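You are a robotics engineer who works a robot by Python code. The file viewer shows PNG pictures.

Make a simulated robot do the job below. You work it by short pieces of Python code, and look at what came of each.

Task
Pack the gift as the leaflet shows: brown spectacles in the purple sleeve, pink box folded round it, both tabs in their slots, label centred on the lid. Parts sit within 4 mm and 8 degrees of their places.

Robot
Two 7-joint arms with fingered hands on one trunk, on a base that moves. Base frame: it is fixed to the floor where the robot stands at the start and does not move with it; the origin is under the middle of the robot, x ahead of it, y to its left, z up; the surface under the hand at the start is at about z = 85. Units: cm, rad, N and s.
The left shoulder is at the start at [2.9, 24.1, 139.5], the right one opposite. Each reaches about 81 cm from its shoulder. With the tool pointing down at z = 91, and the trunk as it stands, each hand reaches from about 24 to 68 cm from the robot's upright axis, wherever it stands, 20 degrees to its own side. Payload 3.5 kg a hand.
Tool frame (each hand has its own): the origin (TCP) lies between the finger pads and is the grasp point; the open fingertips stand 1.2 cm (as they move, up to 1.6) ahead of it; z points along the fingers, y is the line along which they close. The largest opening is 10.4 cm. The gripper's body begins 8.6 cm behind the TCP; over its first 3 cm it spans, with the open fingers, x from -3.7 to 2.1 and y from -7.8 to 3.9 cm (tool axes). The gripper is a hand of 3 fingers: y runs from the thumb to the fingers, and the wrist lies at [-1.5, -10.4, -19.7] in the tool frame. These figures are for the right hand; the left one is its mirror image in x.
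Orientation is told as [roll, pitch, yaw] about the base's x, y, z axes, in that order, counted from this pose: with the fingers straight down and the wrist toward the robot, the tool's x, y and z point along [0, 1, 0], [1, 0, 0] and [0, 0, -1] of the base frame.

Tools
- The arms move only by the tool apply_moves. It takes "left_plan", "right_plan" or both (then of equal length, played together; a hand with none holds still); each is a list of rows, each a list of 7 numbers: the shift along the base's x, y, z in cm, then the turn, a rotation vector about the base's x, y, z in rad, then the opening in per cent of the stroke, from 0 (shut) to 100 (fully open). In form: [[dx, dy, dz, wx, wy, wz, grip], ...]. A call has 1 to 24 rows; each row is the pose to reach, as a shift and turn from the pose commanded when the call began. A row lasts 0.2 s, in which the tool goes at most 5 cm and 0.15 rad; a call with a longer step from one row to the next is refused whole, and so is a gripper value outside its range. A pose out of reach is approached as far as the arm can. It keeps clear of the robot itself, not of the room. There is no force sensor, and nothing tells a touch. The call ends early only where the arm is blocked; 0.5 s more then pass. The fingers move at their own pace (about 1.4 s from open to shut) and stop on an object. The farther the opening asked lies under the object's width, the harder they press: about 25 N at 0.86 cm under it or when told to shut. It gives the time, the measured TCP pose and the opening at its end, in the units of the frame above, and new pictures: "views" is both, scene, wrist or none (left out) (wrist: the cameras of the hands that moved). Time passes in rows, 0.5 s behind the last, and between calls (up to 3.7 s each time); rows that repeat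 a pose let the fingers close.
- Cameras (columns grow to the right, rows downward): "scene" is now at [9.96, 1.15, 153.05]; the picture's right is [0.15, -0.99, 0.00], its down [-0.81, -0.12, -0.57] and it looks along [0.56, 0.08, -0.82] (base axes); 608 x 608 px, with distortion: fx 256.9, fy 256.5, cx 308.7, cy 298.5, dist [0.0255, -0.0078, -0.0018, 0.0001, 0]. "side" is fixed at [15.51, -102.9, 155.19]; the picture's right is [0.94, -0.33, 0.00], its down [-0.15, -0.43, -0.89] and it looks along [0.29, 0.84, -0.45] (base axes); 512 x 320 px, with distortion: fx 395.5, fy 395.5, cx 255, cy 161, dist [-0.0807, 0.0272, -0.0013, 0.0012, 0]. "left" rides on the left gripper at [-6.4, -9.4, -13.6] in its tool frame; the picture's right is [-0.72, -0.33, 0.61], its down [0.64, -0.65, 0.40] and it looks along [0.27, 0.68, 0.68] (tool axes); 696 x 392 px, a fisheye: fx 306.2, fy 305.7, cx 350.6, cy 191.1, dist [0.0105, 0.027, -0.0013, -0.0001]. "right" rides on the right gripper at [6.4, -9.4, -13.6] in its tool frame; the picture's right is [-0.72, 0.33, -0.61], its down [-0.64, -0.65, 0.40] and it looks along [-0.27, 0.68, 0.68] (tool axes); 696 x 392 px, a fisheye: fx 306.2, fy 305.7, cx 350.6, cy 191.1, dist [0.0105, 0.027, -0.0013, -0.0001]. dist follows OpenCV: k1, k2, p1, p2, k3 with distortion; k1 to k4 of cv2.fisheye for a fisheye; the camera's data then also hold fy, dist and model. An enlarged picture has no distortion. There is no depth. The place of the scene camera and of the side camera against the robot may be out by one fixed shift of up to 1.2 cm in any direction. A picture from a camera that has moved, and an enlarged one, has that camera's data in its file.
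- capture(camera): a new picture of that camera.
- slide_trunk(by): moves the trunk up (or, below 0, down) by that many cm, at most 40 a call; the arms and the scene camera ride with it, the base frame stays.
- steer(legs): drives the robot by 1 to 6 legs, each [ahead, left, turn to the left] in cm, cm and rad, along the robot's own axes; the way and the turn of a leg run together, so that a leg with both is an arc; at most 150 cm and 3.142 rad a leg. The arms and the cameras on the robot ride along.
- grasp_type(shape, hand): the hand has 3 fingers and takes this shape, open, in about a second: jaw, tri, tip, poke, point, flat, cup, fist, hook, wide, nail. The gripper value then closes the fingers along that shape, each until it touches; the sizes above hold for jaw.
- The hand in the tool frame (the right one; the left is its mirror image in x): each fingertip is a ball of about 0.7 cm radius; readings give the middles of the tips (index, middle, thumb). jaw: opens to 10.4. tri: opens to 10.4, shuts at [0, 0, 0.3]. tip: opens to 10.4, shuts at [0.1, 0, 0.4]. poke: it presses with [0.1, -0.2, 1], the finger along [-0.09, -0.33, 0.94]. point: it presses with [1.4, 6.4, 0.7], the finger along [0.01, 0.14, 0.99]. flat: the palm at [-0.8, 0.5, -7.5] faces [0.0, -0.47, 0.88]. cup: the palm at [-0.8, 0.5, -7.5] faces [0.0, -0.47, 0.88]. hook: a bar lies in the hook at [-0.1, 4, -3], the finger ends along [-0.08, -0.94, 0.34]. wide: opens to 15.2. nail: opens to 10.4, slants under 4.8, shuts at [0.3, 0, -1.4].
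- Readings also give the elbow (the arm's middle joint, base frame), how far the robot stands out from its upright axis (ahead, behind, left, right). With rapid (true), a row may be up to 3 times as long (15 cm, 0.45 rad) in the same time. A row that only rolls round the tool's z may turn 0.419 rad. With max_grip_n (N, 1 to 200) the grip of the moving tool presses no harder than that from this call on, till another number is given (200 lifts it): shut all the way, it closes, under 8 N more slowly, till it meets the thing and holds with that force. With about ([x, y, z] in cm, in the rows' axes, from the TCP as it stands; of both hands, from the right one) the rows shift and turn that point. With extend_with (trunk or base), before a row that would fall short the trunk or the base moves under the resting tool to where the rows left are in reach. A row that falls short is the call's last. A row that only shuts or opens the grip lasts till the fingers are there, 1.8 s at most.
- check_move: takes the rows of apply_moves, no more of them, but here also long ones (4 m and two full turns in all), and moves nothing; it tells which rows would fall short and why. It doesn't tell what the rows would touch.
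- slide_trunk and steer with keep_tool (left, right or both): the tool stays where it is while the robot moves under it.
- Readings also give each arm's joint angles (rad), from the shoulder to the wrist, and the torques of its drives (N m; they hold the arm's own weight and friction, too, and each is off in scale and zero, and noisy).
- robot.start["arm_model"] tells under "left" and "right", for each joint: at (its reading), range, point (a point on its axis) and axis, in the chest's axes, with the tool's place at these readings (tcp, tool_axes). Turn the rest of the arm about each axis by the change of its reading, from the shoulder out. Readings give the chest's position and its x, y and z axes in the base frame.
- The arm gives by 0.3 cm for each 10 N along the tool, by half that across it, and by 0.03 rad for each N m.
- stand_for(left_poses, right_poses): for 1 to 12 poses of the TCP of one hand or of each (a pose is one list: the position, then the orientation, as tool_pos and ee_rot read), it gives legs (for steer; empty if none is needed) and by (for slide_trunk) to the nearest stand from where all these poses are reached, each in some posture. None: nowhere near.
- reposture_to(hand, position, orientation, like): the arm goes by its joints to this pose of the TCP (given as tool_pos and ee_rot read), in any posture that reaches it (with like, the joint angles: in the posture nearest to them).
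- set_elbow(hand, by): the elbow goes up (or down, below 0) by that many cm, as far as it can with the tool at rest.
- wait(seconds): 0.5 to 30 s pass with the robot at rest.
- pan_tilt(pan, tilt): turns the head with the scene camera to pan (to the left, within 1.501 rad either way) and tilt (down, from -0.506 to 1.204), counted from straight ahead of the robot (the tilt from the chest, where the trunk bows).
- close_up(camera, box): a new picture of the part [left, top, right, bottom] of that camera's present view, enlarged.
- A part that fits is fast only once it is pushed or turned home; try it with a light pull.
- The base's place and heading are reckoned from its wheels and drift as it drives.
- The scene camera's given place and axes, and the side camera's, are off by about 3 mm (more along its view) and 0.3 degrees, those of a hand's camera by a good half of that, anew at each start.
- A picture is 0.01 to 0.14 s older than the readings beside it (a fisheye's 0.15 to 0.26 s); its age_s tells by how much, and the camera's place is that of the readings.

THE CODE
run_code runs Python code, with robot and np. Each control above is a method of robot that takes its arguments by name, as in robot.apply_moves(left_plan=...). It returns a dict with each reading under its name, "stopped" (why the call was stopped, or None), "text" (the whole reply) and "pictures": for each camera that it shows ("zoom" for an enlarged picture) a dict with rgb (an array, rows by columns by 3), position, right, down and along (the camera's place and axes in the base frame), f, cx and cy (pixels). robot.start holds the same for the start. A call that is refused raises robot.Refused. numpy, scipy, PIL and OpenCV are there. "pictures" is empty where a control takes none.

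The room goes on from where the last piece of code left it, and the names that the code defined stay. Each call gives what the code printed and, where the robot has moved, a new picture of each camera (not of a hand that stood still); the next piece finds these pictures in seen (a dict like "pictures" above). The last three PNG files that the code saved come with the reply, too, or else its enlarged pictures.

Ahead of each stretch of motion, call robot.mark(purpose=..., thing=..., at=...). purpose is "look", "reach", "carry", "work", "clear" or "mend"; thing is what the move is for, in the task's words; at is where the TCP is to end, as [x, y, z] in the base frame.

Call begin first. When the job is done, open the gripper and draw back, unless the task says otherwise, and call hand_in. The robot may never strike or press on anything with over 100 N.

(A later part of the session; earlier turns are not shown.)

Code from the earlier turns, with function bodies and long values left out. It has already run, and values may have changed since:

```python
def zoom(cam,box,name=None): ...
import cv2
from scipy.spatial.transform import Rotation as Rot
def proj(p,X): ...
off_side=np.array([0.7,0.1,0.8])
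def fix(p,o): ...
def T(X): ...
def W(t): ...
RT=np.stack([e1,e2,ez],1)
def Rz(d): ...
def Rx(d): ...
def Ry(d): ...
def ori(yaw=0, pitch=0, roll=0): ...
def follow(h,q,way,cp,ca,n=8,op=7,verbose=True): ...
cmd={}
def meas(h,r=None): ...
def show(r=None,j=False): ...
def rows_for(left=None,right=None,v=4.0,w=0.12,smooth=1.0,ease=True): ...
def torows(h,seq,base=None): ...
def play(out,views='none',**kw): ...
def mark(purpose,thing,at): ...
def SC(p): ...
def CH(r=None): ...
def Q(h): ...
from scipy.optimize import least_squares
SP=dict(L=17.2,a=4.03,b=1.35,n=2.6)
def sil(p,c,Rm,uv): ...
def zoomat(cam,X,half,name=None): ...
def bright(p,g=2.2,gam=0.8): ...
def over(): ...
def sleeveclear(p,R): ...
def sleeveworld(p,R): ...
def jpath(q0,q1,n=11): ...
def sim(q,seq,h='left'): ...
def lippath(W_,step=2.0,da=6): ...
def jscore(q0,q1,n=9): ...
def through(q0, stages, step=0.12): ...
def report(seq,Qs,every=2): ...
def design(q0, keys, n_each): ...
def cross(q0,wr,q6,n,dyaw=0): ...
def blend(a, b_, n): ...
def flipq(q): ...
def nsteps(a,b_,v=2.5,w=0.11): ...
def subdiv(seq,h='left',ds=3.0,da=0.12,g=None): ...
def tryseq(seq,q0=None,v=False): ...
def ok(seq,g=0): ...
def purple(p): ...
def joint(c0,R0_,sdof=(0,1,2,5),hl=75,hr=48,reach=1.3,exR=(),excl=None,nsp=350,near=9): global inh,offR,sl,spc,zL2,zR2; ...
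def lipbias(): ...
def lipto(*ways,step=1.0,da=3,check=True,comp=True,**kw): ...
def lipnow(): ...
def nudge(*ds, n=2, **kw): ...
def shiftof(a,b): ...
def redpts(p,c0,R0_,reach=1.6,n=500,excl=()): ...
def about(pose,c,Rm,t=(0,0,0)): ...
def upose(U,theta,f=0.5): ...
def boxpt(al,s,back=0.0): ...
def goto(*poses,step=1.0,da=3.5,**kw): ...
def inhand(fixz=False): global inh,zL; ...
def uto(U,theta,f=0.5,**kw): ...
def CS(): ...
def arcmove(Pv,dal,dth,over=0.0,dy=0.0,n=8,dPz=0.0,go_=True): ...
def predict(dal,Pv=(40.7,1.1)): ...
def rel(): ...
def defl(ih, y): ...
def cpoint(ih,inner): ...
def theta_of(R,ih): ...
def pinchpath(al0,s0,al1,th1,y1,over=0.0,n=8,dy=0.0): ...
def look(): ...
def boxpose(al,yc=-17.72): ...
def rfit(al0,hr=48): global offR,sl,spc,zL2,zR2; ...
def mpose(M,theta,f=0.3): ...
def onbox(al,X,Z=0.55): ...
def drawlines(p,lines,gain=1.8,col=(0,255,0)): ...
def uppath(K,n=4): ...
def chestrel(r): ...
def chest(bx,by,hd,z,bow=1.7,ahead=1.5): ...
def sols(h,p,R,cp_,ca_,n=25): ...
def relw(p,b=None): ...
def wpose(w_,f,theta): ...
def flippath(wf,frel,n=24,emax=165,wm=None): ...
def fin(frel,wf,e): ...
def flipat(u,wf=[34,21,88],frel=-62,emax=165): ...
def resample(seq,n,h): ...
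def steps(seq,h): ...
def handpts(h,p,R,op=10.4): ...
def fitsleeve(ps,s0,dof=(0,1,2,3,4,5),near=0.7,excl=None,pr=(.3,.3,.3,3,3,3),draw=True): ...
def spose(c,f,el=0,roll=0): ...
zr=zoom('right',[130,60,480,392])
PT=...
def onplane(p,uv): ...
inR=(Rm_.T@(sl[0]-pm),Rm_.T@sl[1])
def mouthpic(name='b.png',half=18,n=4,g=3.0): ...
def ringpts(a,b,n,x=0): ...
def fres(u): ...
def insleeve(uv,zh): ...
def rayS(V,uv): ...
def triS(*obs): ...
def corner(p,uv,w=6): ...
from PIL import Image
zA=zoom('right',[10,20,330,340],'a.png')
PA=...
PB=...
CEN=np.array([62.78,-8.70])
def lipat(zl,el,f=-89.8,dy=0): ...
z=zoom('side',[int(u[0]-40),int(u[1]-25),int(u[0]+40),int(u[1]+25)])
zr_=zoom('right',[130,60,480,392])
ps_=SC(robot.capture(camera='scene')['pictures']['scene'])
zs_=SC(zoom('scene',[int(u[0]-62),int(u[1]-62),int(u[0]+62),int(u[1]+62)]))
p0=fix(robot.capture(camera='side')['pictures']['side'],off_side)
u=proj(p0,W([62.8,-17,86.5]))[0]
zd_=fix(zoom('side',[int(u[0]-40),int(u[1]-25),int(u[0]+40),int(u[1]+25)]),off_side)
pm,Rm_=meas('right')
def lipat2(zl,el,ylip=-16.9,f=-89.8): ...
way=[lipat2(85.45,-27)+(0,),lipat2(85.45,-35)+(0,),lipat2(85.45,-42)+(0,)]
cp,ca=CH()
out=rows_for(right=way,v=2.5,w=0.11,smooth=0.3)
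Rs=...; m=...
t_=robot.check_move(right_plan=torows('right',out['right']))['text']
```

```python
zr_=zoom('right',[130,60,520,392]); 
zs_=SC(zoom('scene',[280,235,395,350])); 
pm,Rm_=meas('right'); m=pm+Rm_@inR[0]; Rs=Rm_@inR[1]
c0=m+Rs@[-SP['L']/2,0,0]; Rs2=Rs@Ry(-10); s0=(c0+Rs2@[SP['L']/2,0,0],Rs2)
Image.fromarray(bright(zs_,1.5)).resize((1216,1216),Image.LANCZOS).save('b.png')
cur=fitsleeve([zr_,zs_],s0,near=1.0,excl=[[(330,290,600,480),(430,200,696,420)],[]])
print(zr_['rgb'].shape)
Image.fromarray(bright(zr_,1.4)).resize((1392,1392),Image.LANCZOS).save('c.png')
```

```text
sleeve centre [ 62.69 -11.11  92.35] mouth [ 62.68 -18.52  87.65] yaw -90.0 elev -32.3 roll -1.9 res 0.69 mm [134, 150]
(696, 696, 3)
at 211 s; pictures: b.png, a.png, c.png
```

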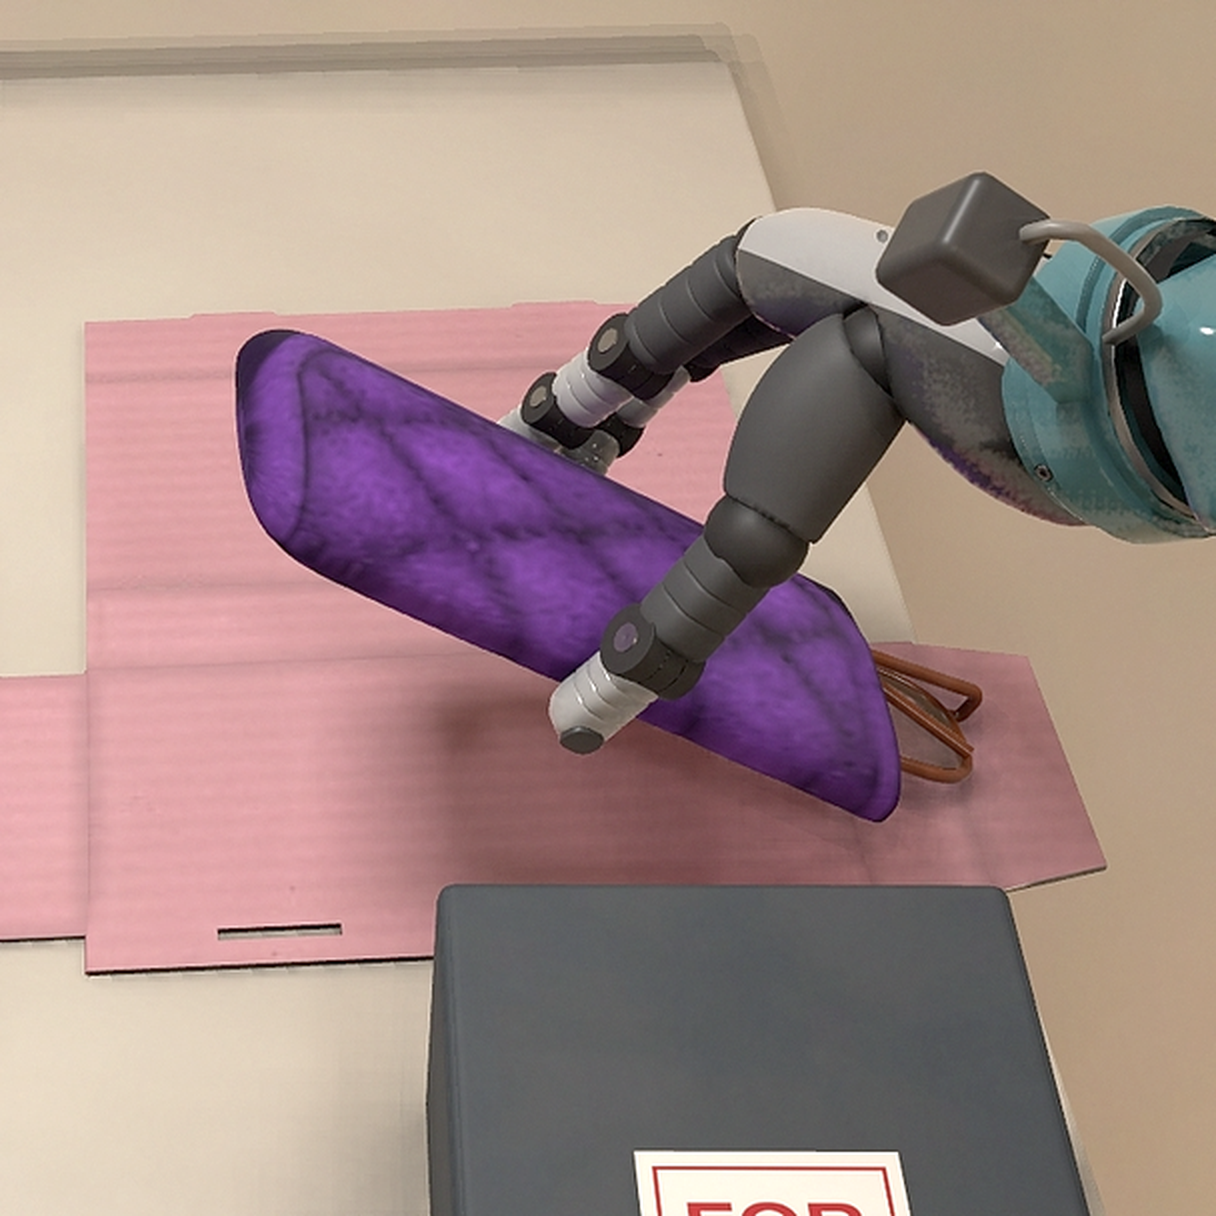

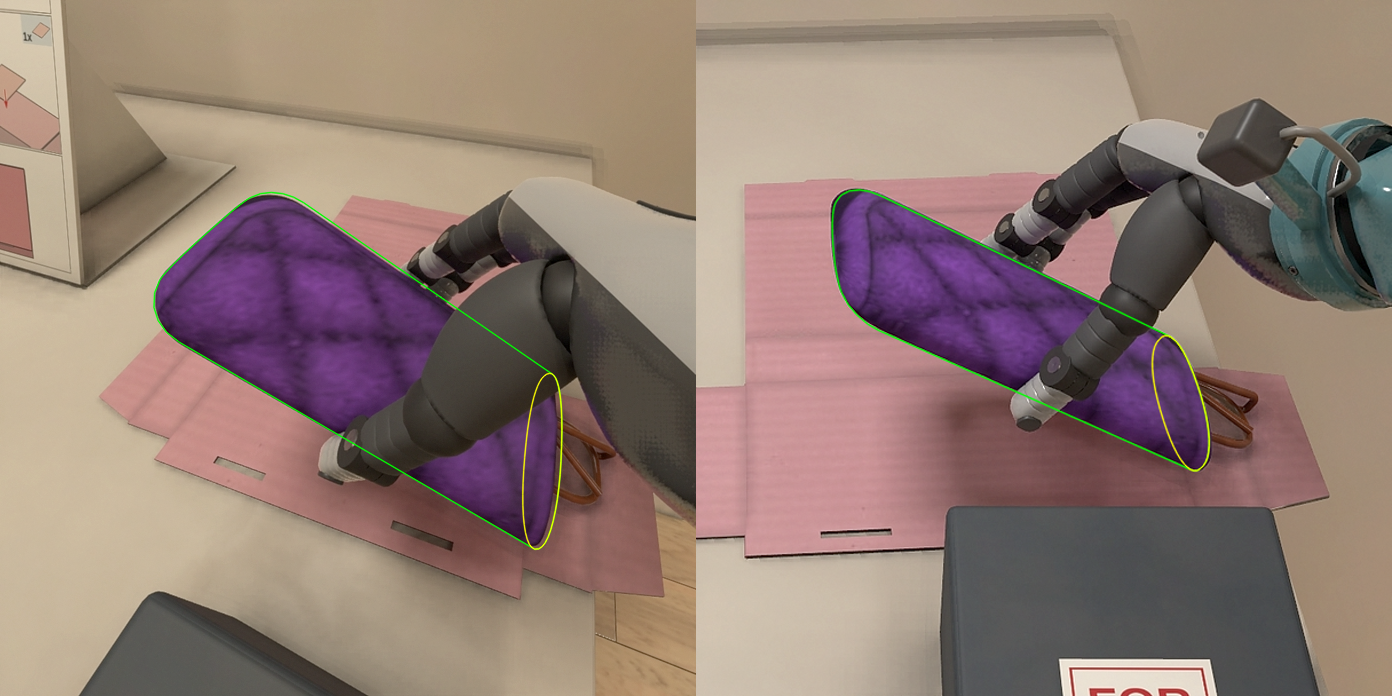

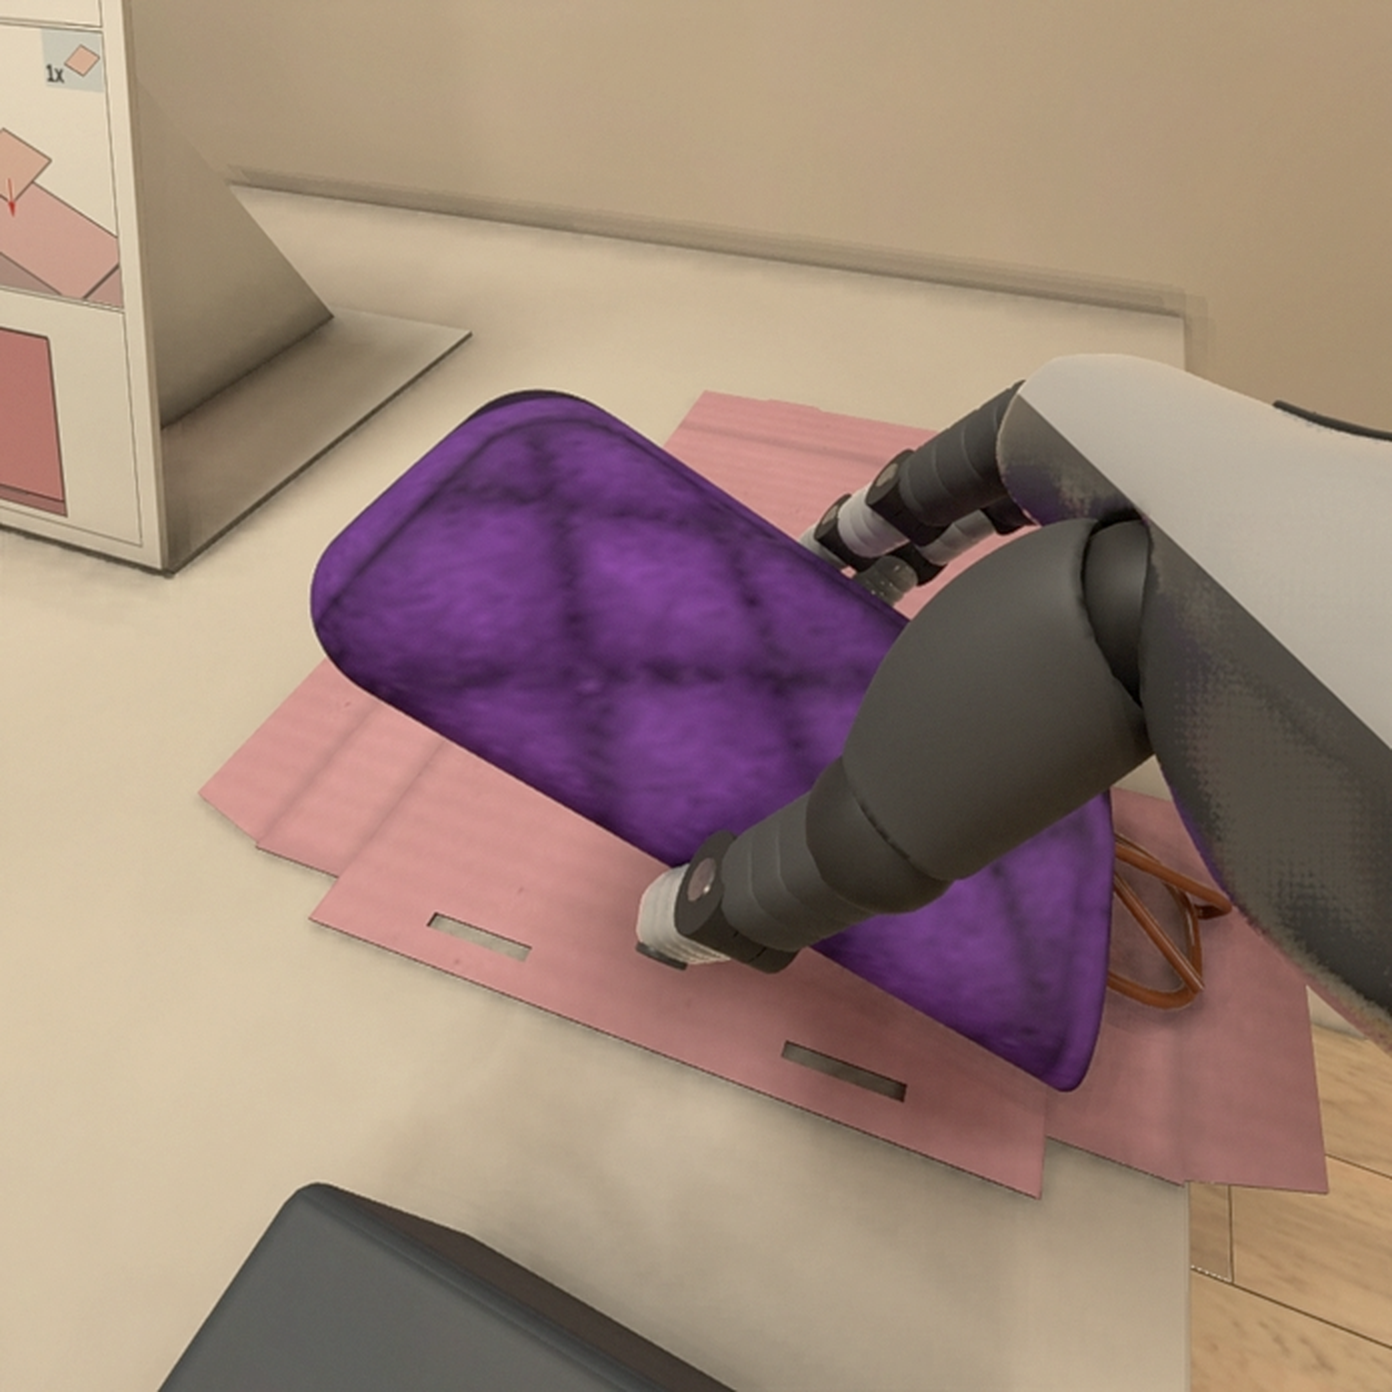

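```python
pm,Rm_=meas('right'); inR=(Rm_.T@(cur[0]-pm),Rm_.T@cur[1]); cenR=inR[0]+inR[1]@[-SP['L']/2,0,0]; print(inR,cenR)
tipS=np.array([SP['L']/2+3.5,0,-0.72]); c0=cur[0]+cur[1]@[-SP['L']/2,0,0]; tip0=c0+cur[1]@tipS; print('tip',tip0)
def about_tip(el,dz=0,dy=0,roll=0,dx=0):
    Rs=Rz(-89.8)@Ry(-el)@Rx(roll); c=tip0+[dx,dy,dz]-Rs@tipS; return spose(c,-89.8,el,roll)
way=[about_tip(-24,0,0,-1.5)+(0,),about_tip(-15,0.05,0,-1)+(0,),about_tip(-7,0.35,0.2,-0.5,0.05)+(0,),spose([CEN[0],CEN[1],86.85],-89.8,0)+(0,)]
out=rows_for(right=way,v=1.6,w=0.09,smooth=0.5)
for p,R,g in out['right']:
    m=p+R@inR[0]; Rs=R@inR[1]; print((m+Rs@[0,0,-1.125]).round(2),(p+R@cenR+Rs@tipS).round(2), np.degrees(np.arcsin(Rs[2,0])).round(1))
t_=robot.check_move(right_plan=torows('right',out['right']))['text']; print(t_)
```

```text
(array([-8.59,  0.24, -1.19]), array([[-0.99,  0.01,  0.15],
       [ 0.02,  1.  ,  0.04],
       [-0.15,  0.04, -0.99]])) [0.08 0.07 0.16]
tip [ 62.65 -21.09  85.17]
[ 62.7  -17.94  86.54] [ 62.71 -21.15  85.09] -30.8
[ 62.67 -17.86  86.38] [ 62.69 -21.14  85.12] -27.6
[ 62.64 -17.75  86.16] [ 62.66 -21.13  85.16] -23.1
[ 62.63 -17.68  85.92] [ 62.66 -21.13  85.19] -18.5
[ 62.64 -17.59  85.72] [ 62.66 -21.08  85.27] -13.9
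[ 62.67 -17.47  85.61] [ 62.69 -20.99  85.44] -9.4
[ 62.73 -17.43  85.61] [ 62.75 -20.96  85.72] -4.8
[ 62.78 -17.46  85.68] [ 62.8  -20.97  85.99] -1.6
[ 62.81 -17.47  85.72] [ 62.82 -20.97  86.13] 0.0
every row is in reach
right fingertips at the last pose, as now bent (base frame): [[65.2, -18.6, 86.8], [64.8, -20.3, 86.7], [55.7, -17.6, 86.6]]
at 211 s; pictures: scene, side
```

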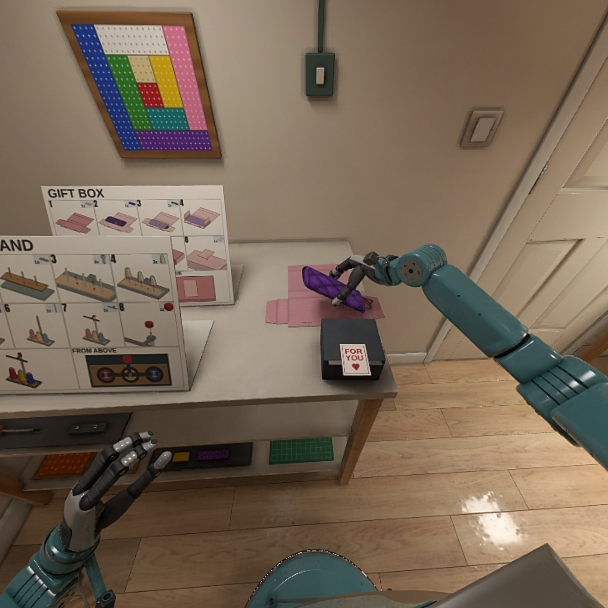

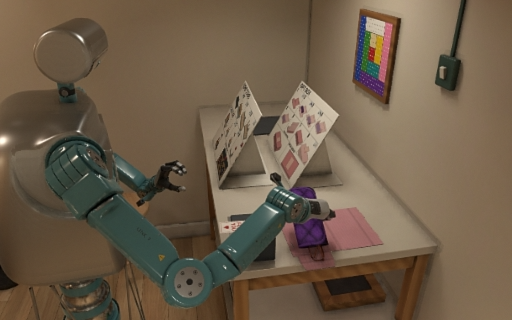

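```python
mark('carry','purple sleeve (onto the base panel of the pink box)',way[-1][0])
r=play(out); show(j=True)
zr_=zoom('right',[110,60,500,392]); zs_=SC(zoom('scene',[262,235,392,365]))
pm,Rm_=meas('right'); s0=(pm+Rm_@inR[0],Rm_@inR[1])
Image.fromarray(bright(zs_,1.5)).resize((1216,1216),Image.LANCZOS).save('b.png')
cur=fitsleeve([zr_,zs_],s0,near=0.8,excl=[[(350,290,620,480),(450,200,696,420)],[]])
Image.fromarray(bright(zr_,1.4)).resize((1392,1392),Image.LANCZOS).save('c.png')
```

```text
t 213.4 stopped None base [-3.4  -4.38] 14.4 chest z 118.78
  left [28.47 20.33 89.52] [ 52.49  87.09 -96.72] w 4.37 err [0.1  0.02 0.02] 0.001 elb [-5.01 42.   96.65]
     q [ 0.18  0.85 -0.91  1.56 -2.75 -1.3  -2.83] tq [ 4.43  5.87  3.47  3.37  0.21 -0.67  0.04] tips [[-0.58, 2.86, 0.32], [1.12, 2.9, 0.37], [0.05, -2.91, 0.2]]
  right [62.7  -8.86 87.14] [-0.91  2.46  8.65] w 8.7 err [-0.   -0.06  0.14] 0.004 elb [ 32.7  -32.8  100.44]
     q [ 0.92  0.51 -0.74  1.55  0.39 -1.31  0.96] tq [12.9   1.59  4.69  3.54 -0.37  0.56  0.01] tips [[0.62, 4.57, 0.61], [-1.18, 4.46, 0.37], [-0.02, -4.96, 0.32]]
sleeve centre [62.67 -8.54 86.81] mouth [ 62.76 -17.29  86.25] yaw -89.5 elev -3.7 roll 1.5 res 0.80 mm [116, 134]
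at 213 s; pictures: scene, right, side, b.png, a.png, c.png
```

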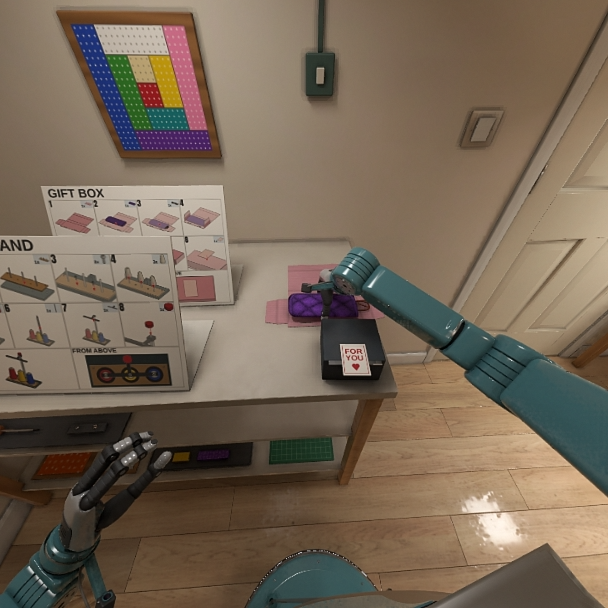

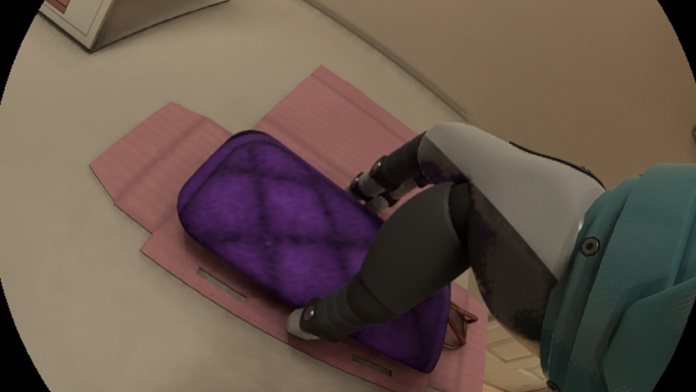

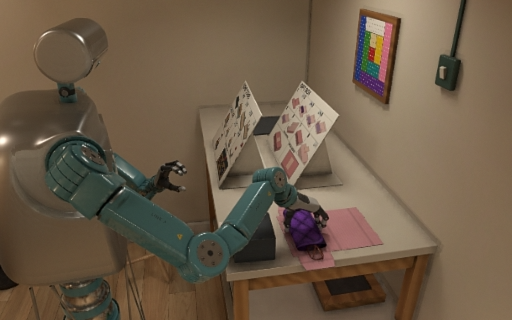

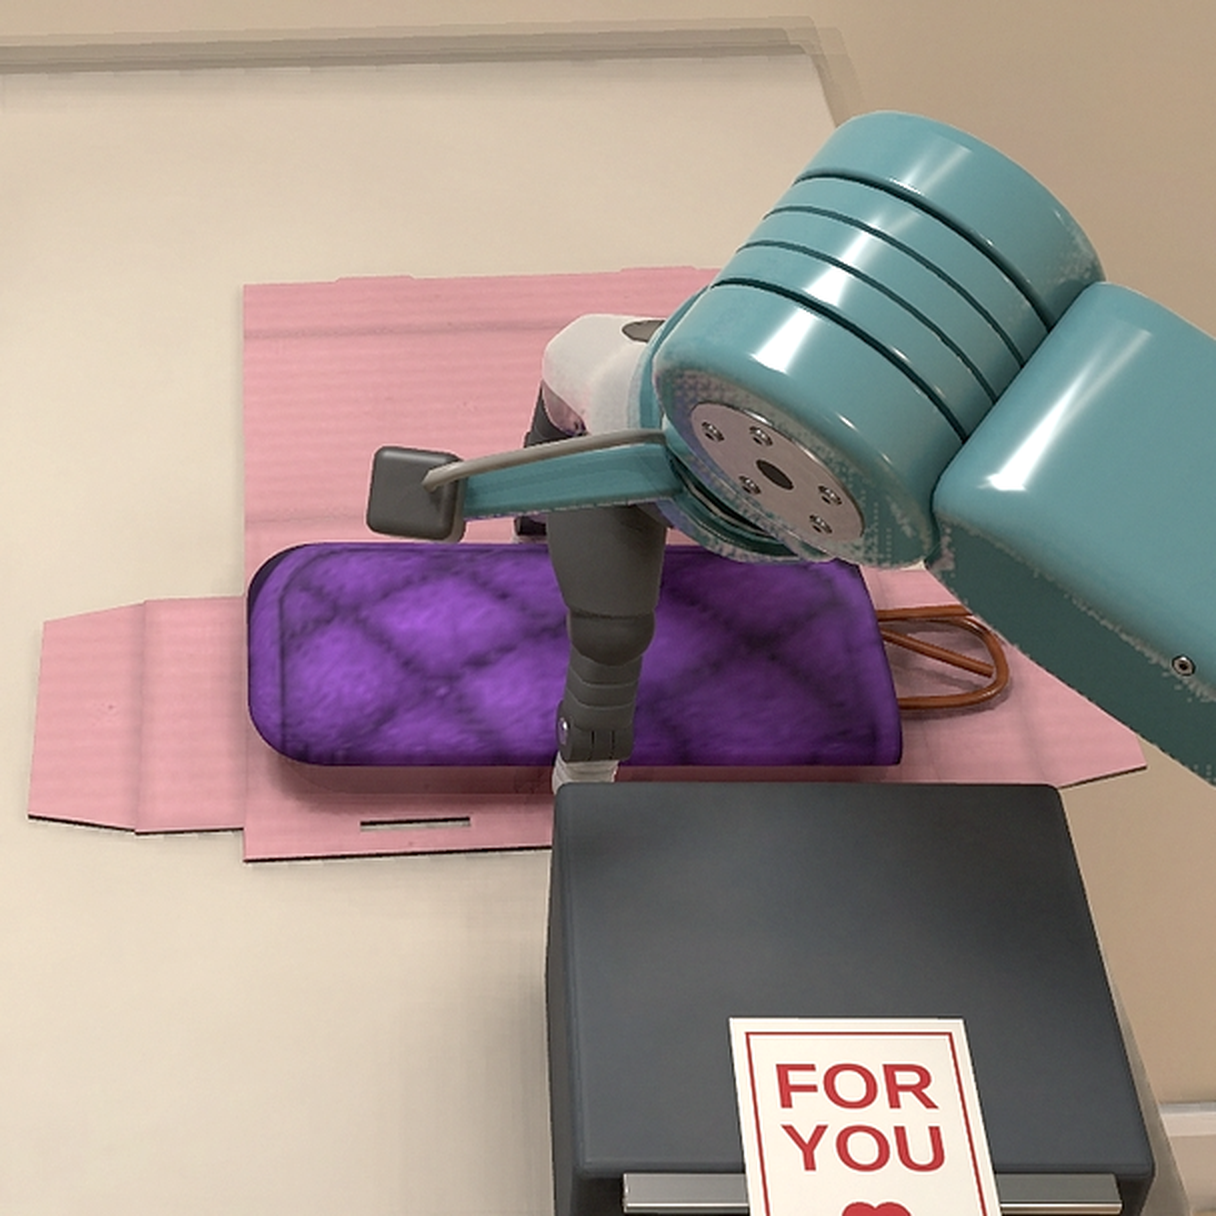

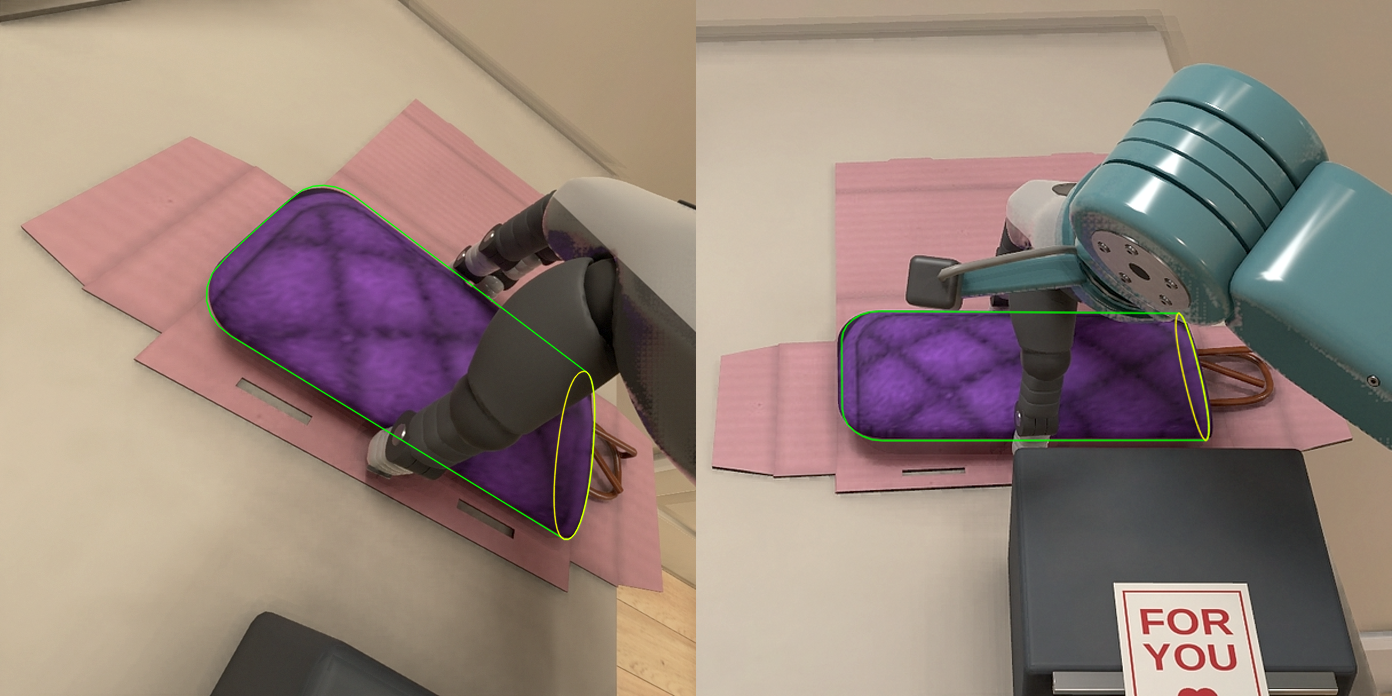

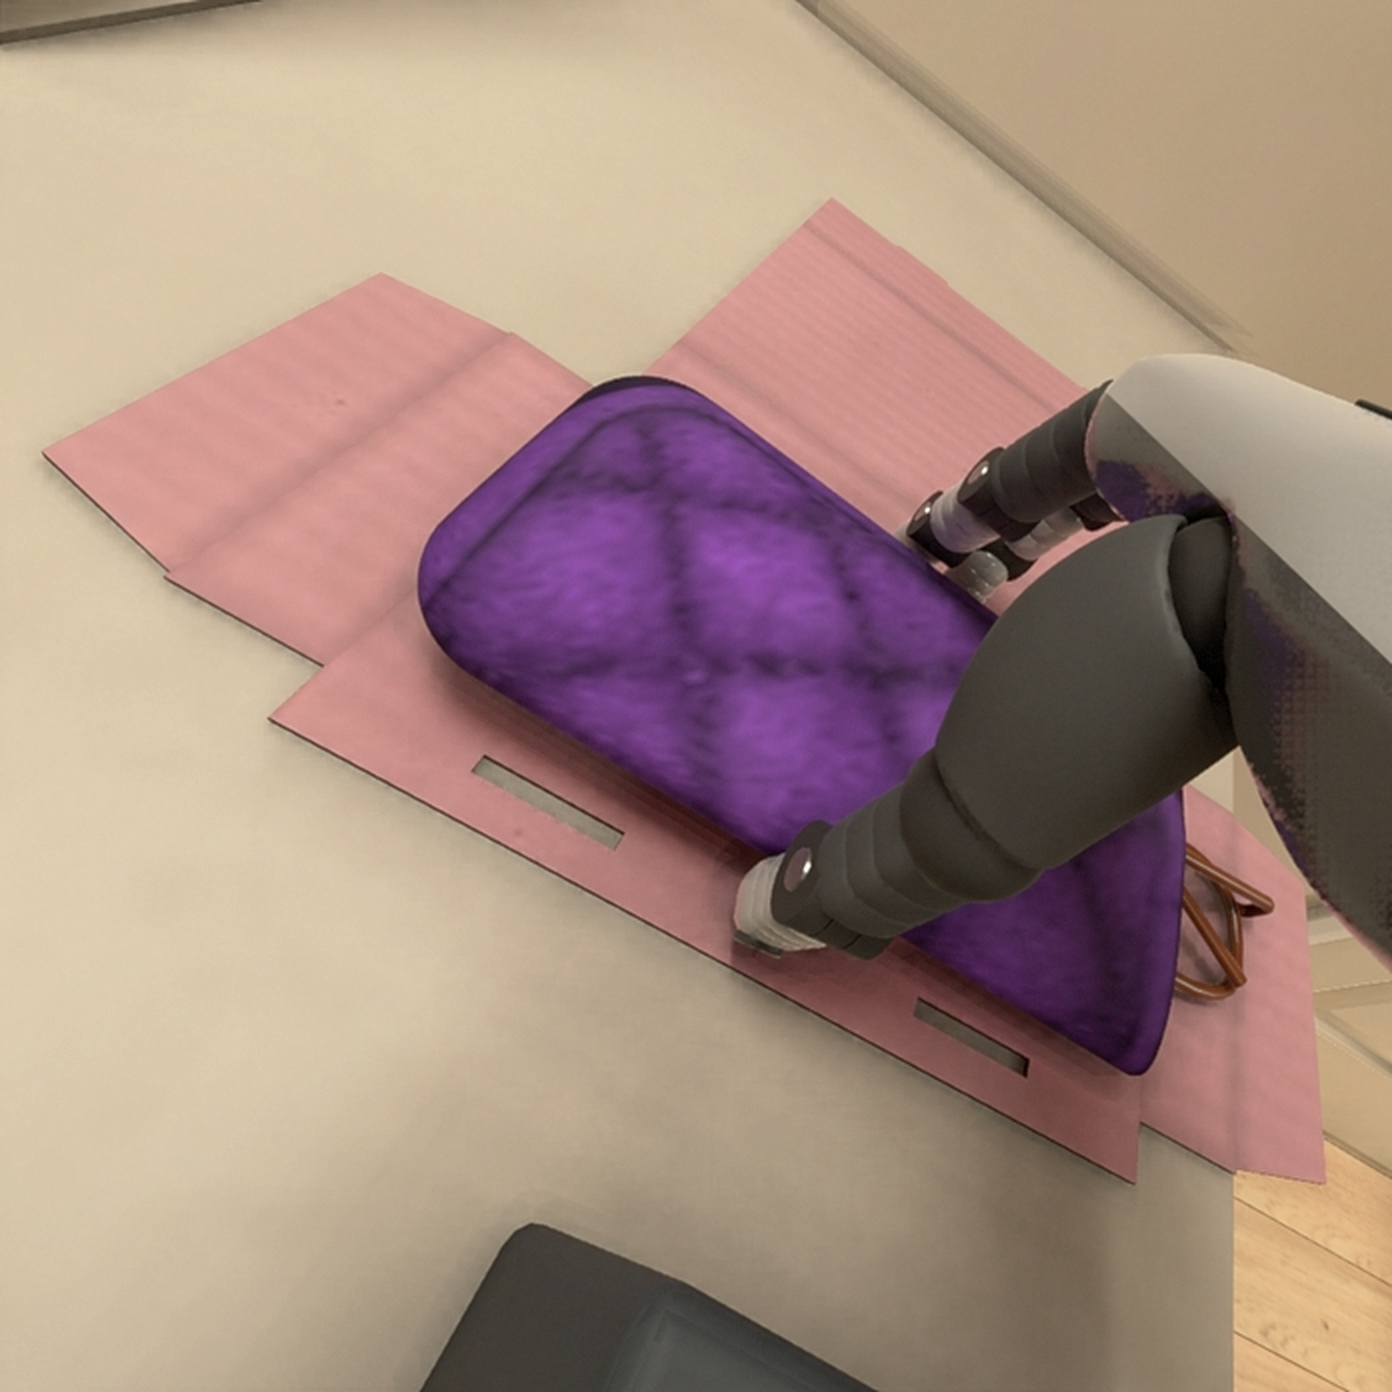

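```python
BP=dict(lip=5.68,wd=4.58,hl=9.5,wh=2.95,fl=2.9,ft=3.79,far=20.32,s0=4.88,s1=4.53,sy0=3.5,sy1=6.4)
def blankpts(B):
    d={}
    for s_,n_ in ((1,'L'),(-1,'R')):
        d['lip'+n_]=(-B['lip'],s_*B['hl']); d['w'+n_+'0']=(-B['wd'],s_*B['hl']); d['w'+n_+'1']=(B['wd'],s_*B['hl'])
        d['w'+n_+'f']=(-B['wd'],s_*(B['hl']+B['wh'])); d['w'+n_+'b']=(B['wd'],s_*(B['hl']+B['wh']))
        d['fl'+n_+'f']=(-B['ft'],s_*(B['hl']+B['wh']+B['fl'])); d['fl'+n_+'b']=(B['ft'],s_*(B['hl']+B['wh']+B['fl'])); d['far'+n_]=(B['far'],s_*B['hl'])
    d['s1a']=(-B['s0'],B['sy1']); d['s1b']=(-B['s1'],B['sy1']); d['s1c']=(-B['s1'],B['sy0']); d['s1d']=(-B['s0'],B['sy0'])
    d['s2a']=(-B['s0'],-B['sy0']); d['s2b']=(-B['s1'],-B['sy0']); d['s2c']=(-B['s1'],-B['sy1']); d['s2d']=(-B['s0'],-B['sy1'])
    return {k:np.array([v[0],v[1],0.]) for k,v in d.items()}
def adj(p,u):
    q=dict(p); Rr=Rot.from_rotvec(u[3:6]).as_matrix(); q['position']=p['position']+u[:3]
    for k in('right','down','along'): q[k]=Rr@p[k]
    return q
oS={'lipL':(245,859),'wL0':(245,828),'wLf':(135,831),'flLf':(28,816),'flLb':(45,622),'wLb':(147,600),'wL1':(245,596),'farL':(244,285),'flRf':(1145,767),'s1b':(361,822),'s1c':(470,818)}
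oH={'lipL':(268,719),'wL0':(323,663),'wLf':(164,576),'flLf':(42,453),'flLb':(381,273),'wLb':(513,332),'farL':(832,198),'lipR':(1136,1184),'wR0':(1141,1121),'wRf':(1233,1172),'flRf':(1326,1183),'flRb':(1305,884),'s1a':(471,771),'s1b':(485,755),'s1c':(625,833),'s1d':(616,850),'s2a':(913,1014),'s2b':(919,998),'s2c':(1029,1060),'s2d':(1027,1076)}
h2=lambda d:{k:(np.array(v)-0.5)/2 for k,v in d.items()}
PB2=dict(PT); PB2.update(PB)
OBS=[(zs_,h2(oS),0.4,0.005),(zr_,h2(oH),0.2,0.004),(zr,PB2,0.2,0.004),(zA,PA,0.2,0.004)]
keys=list(BP)
def unpack(x):
    B=dict(zip(keys,x[:len(keys)])); c=x[len(keys):len(keys)+4]; U=x[len(keys)+4:].reshape(-1,6); return B,c,U
def resid(x):
    B,c,U=unpack(x); d=blankpts(B); Rb=Rz(c[3]); out=[]
    for (p,o,sp,sa),u in zip(OBS,U):
        q=adj(p,u); X=np.array([c[:3]+Rb@d[k] for k in o]); out+= [((proj(q,W(X))-np.array(list(o.values())))/0.7).ravel(),u[:3]/sp,u[3:]/sa]
    return np.concatenate(out)
x0_=np.r_[list(BP.values()),62.78,-8.7,85.2,0.2,np.zeros(6*len(OBS))]
s_=least_squares(resid,x0_,loss='soft_l1'); B_,c_,U_=unpack(s_.x); print({k:round(v,2) for k,v in B_.items()},c_); print(U_.round(3)); print(np.abs(s_.fun).mean())
```

```text
{'lip': np.float64(5.86), 'wd': np.float64(4.7), 'hl': np.float64(9.77), 'wh': np.float64(2.96), 'fl': np.float64(2.99), 'ft': np.float64(3.88), 'far': np.float64(20.85), 's0': np.float64(5.04), 's1': np.float64(4.7), 'sy0': np.float64(3.54), 'sy1': np.float64(6.56)} [63.1  -9.12 84.73  0.22]
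[[-0.    0.23 -0.07 -0.   -0.   -0.  ]
 [ 0.13  0.01  0.08  0.   -0.   -0.01]
 [-0.04 -0.27 -0.02  0.   -0.    0.  ]
 [-0.08  0.12 -0.04  0.   -0.    0.02]]
0.6375431340009945
at 213 s; pictures: none, as the robot has not moved
```

```python
SP0=dict(SP)
qs_=[adj(zr_,U_[1]),adj(zs_,U_[0])]
for L_,a_ in ((17.55,4.226),(17.9,4.226),(17.9,4.3),(18.2,4.35),(18.4,4.4)):
    SP['L']=L_; SP['a']=a_; print(L_,a_,end=' ')
    c2=fitsleeve(qs_,cur,near=0.8,excl=[[(350,290,620,480),(450,200,696,420)],[(330,150,608,283)]],draw=False)
SP.update(SP0)
```

```text
17.55 4.226 sleeve centre [62.84 -8.46 86.72] mouth [ 62.75 -17.23  86.36] yaw -90.6 elev -2.4 roll 2.4 res 0.71 mm [116, 119]
17.9 4.226 sleeve centre [62.93 -8.59 86.57] mouth [ 62.94 -17.53  86.05] yaw -90.0 elev -3.4 roll 2.5 res 0.52 mm [116, 124]
17.9 4.3 sleeve centre [62.99 -8.59 86.52] mouth [ 63.   -17.52  86.  ] yaw -90.0 elev -3.3 roll 1.3 res 0.53 mm [116, 124]
18.2 4.35 sleeve centre [63.14 -8.65 86.33] mouth [ 63.17 -17.73  85.73] yaw -89.8 elev -3.8 roll 0.8 res 0.59 mm [116, 123]
18.4 4.4 sleeve centre [63.22 -8.72 86.22] mouth [ 63.32 -17.89  85.5 ] yaw -89.4 elev -4.5 roll 0.1 res 0.72 mm [112, 123]
at 213 s; pictures: none, as the robot has not moved
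```

```python
print(T(zs_['position']))
Rtool={'zr':ori(-1,0,0),'zA':ori(-16.73,1.09,-30.88),'now':meas('right')[1]}
def adjt(p,Rt,u):
    Rw=RT@Rt; return adj(p,np.r_[Rw@u[:3],Rw@u[3:6]])
# sleeve contours
def contour(p,cur,nr,excl):
    m=cv2.morphologyEx(purple(p).astype(np.uint8),cv2.MORPH_CLOSE,np.ones((5,5),np.uint8))
    c=np.vstack([k[:,0] for k in cv2.findContours(m,cv2.RETR_EXTERNAL,cv2.CHAIN_APPROX_NONE)[0] if len(k)>60])[::6].astype(float)
    for (x0,y0,x1,y1) in excl: c=c[~((c[:,0]>=x0)&(c[:,0]<=x1)&(c[:,1]>=y0)&(c[:,1]<=y1))]
    s_=p['f']/np.linalg.norm(W(cur[0]+cur[1]@[-8,0,0])-p['position']); return c[np.abs(sil(p,*cur,c))<nr*s_],s_
SP['L']=17.9
cur=fitsleeve([zr_,zs_],cur,near=0.8,excl=[[(350,290,620,480),(450,200,696,420)],[(330,150,608,283)]],draw=False)
cH_,sH_=contour(zr_,cur,0.35,[(350,290,620,480),(450,200,696,420)]); cS_,sS_=contour(zs_,cur,0.35,[(330,150,608,283)])
def resid2(x,sa=0.05):
    B=dict(zip(keys,x[:11])); c=x[11:15]; uS=x[15:21]; uH=x[21:27]; w=x[27:33]; SP['L'],SP['a'],SP['b']=x[33:36]; jit=x[36:].reshape(-1,6)
    d=blankpts(B); Rb=Rz(c[3]); qS=adj(zs_,uS); qH=[adj(adjt(p,Rtool[k],uH),j) for (p,k),j in zip(((zr_,'now'),(zr,'zr'),(zA,'zA')),jit)]
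    out=[uS[:3]/0.35,uS[3:]/0.005,uH[:3]/0.2,uH[3:]/0.003,(jit[:,:3]/0.04).ravel(),(jit[:,3:]/0.002).ravel(),[(SP['a']-4.24)/sa,(SP['b']-1.15)/0.05]]
    for q,o,sg in zip([qS]+qH,(h2(oS),h2(oH),PB2,PA),(0.8,0.9,1.2,1.0)):
        X=np.array([c[:3]+Rb@d[k] for k in o]); out.append(((proj(q,W(X))-np.array(list(o.values())))/sg).ravel())
    Rm=cur[1]@Rot.from_rotvec(w[3:]).as_matrix(); cc_=cur[0]+cur[1]@[-8.95,0,0]+w[:3]; m=cc_+Rm@[SP['L']/2,0,0]
    out+=[sil(qH[0],m,Rm,cH_)/4,sil(qS,m,Rm,cS_)/3]
    resid2.o=(B,c,cc_,Rm,uS,uH,jit); return np.concatenate(out)
x0_=np.r_[list(BP.values()),62.78,-8.7,85.2,0.2,np.zeros(18),17.9,4.24,1.15,np.zeros(18)]+1e-4
s_=least_squares(resid2,x0_,x_scale='jac'); f_=resid2(s_.x); B_,c_,cc_,Rm_,uS_,uH_,jit_=resid2.o
print({k:round(float(v),2) for k,v in B_.items()},c_,'\nsleeve',cc_,SP,np.degrees([np.arctan2(Rm_[1,0],Rm_[0,0]),np.arcsin(Rm_[2,0]),np.arcsin(Rm_[2,1])]))
np.set_printoptions(precision=3,suppress=True); print(uS_,uH_,jit_,np.sqrt((f_**2).mean())); np.set_printoptions(precision=2,suppress=True)
print('offset',cc_-c_[:3])
```

```text
[ 14.01  -2.46 134.75]
sleeve centre [62.78 -8.63 86.63] mouth [ 62.92 -17.55  85.98] yaw -89.1 elev -4.2 roll 1.6 res 0.70 mm [116, 123]
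{'lip': 5.84, 'wd': 4.68, 'hl': 9.72, 'wh': 2.94, 'fl': 2.98, 'ft': 3.88, 'far': 20.79, 's0': 5.03, 's1': 4.69, 'sy0': 3.53, 'sy1': 6.53} [62.86 -9.13 84.94  0.21] 
sleeve [62.75 -8.63 86.71] {'L': np.float64(17.90197704160813), 'a': np.float64(4.243038599543886), 'b': np.float64(1.154064503441294), 'n': np.float64(2.2822618600501343)} [-89.93  -3.45   2.01]
[-0.048  0.151 -0.127 -0.001 -0.002 -0.004] [-0.099 -0.183 -0.153 -0.002  0.001 -0.   ] [[ 0.068  0.071  0.066  0.002 -0.002 -0.005]
 [-0.036 -0.125 -0.05  -0.003  0.001 -0.001]
 [-0.032  0.052 -0.014  0.002  0.002  0.005]] 0.6400268640332991
offset [-0.11  0.5   1.77]
at 213 s; pictures: none, as the robot has not moved
```

```python
BP=dict(B_); BC=c_.copy(); UH=uH_.copy(); US=uS_.copy()
pm,Rm0=meas('right'); pc,Rc=cmd['right']
Rdes=Rz(-89.8); dR=Rdes@Rm_.T   # turn that levels the sleeve
def place(c):
    return (np.array(c)+dR@(pc-cc_),dR@Rc)
way=[place([62.80,-8.8,86.7])+(0,),place([62.86,-9.10,86.5])+(0,),place([62.86,-9.12,86.05])+(0,),place([62.86,-9.12,86.05])+(0,)]
mark('carry','purple sleeve (onto the base panel of the pink box)',way[-1][0])
r=play({'right':way}); show(j=True)
zr_=zoom('right',[110,60,500,392]); zs_=SC(zoom('scene',[262,235,392,365]))
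Image.fromarray(bright(zs_,1.5)).resize((1216,1216),Image.LANCZOS).save('b.png')
qH=adjt(zr_,meas('right')[1],UH); qS=adj(zs_,US)
cur=fitsleeve([qH,qS],(np.array([62.86,-18.07,86.1]),Rdes),near=0.6,excl=[[(350,290,620,480),(450,200,696,420)],[(330,150,608,283)]])
d=blankpts(BP)
def blanklines(B,c):
    d=blankpts(B); Rb=Rz(c[3]); f=lambda ks:[c[:3]+Rb@d[k] for k in ks]
    return [f(['lipL','wL0','wLf','flLf','flLb','wLb','wL1','farL','farR','wR1','wRb','flRb','flRf','wRf','wR0','lipR','lipL']),f(['s1a','s1b','s1c','s1d','s1a']),f(['s2a','s2b','s2c','s2d','s2a']),f(['wL0','wL1']),f(['wR0','wR1']),f(['wLf','wLb']),f(['wRf','wRb'])]
Image.fromarray(np.hstack([drawlines(qH,blanklines(BP,BC),1.3),np.array(Image.fromarray(drawlines(qS,blanklines(BP,BC),1.3)).resize((696,696)))])).save('c.png')
```

```text
t 214.3 stopped None base [-3.4  -4.38] 14.4 chest z 118.79
  left [28.45 20.34 89.54] [ 52.72  87.15 -96.89] w 4.37 err [0.08 0.03 0.04] 0.002 elb [-5.01 42.   96.65]
     q [ 0.18  0.85 -0.91  1.56 -2.75 -1.3  -2.82] tq [ 4.42  5.65  3.46  3.27  0.19 -0.73  0.05] tips [[-0.58, 2.86, 0.32], [1.12, 2.9, 0.37], [0.05, -2.91, 0.2]]
  right [62.8  -9.2  86.41] [-0.85  0.63  5.5 ] w 8.7 err [-0.02  0.07  0.06] 0.005 elb [ 33.08 -32.4  100.93]
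     q [ 0.95  0.48 -0.76  1.5   0.4  -1.35  0.93] tq [11.5   1.73  4.06  3.48 -0.26  0.39  0.05] tips [[0.62, 4.57, 0.61], [-1.18, 4.46, 0.37], [-0.02, -4.96, 0.32]]
sleeve centre [62.77 -9.07 86.22] mouth [ 62.84 -18.02  86.19] yaw -89.6 elev -0.2 roll -0.1 res 0.56 mm [116, 125]
at 214 s; pictures: scene, right, side, b.png, a.png, c.png
```

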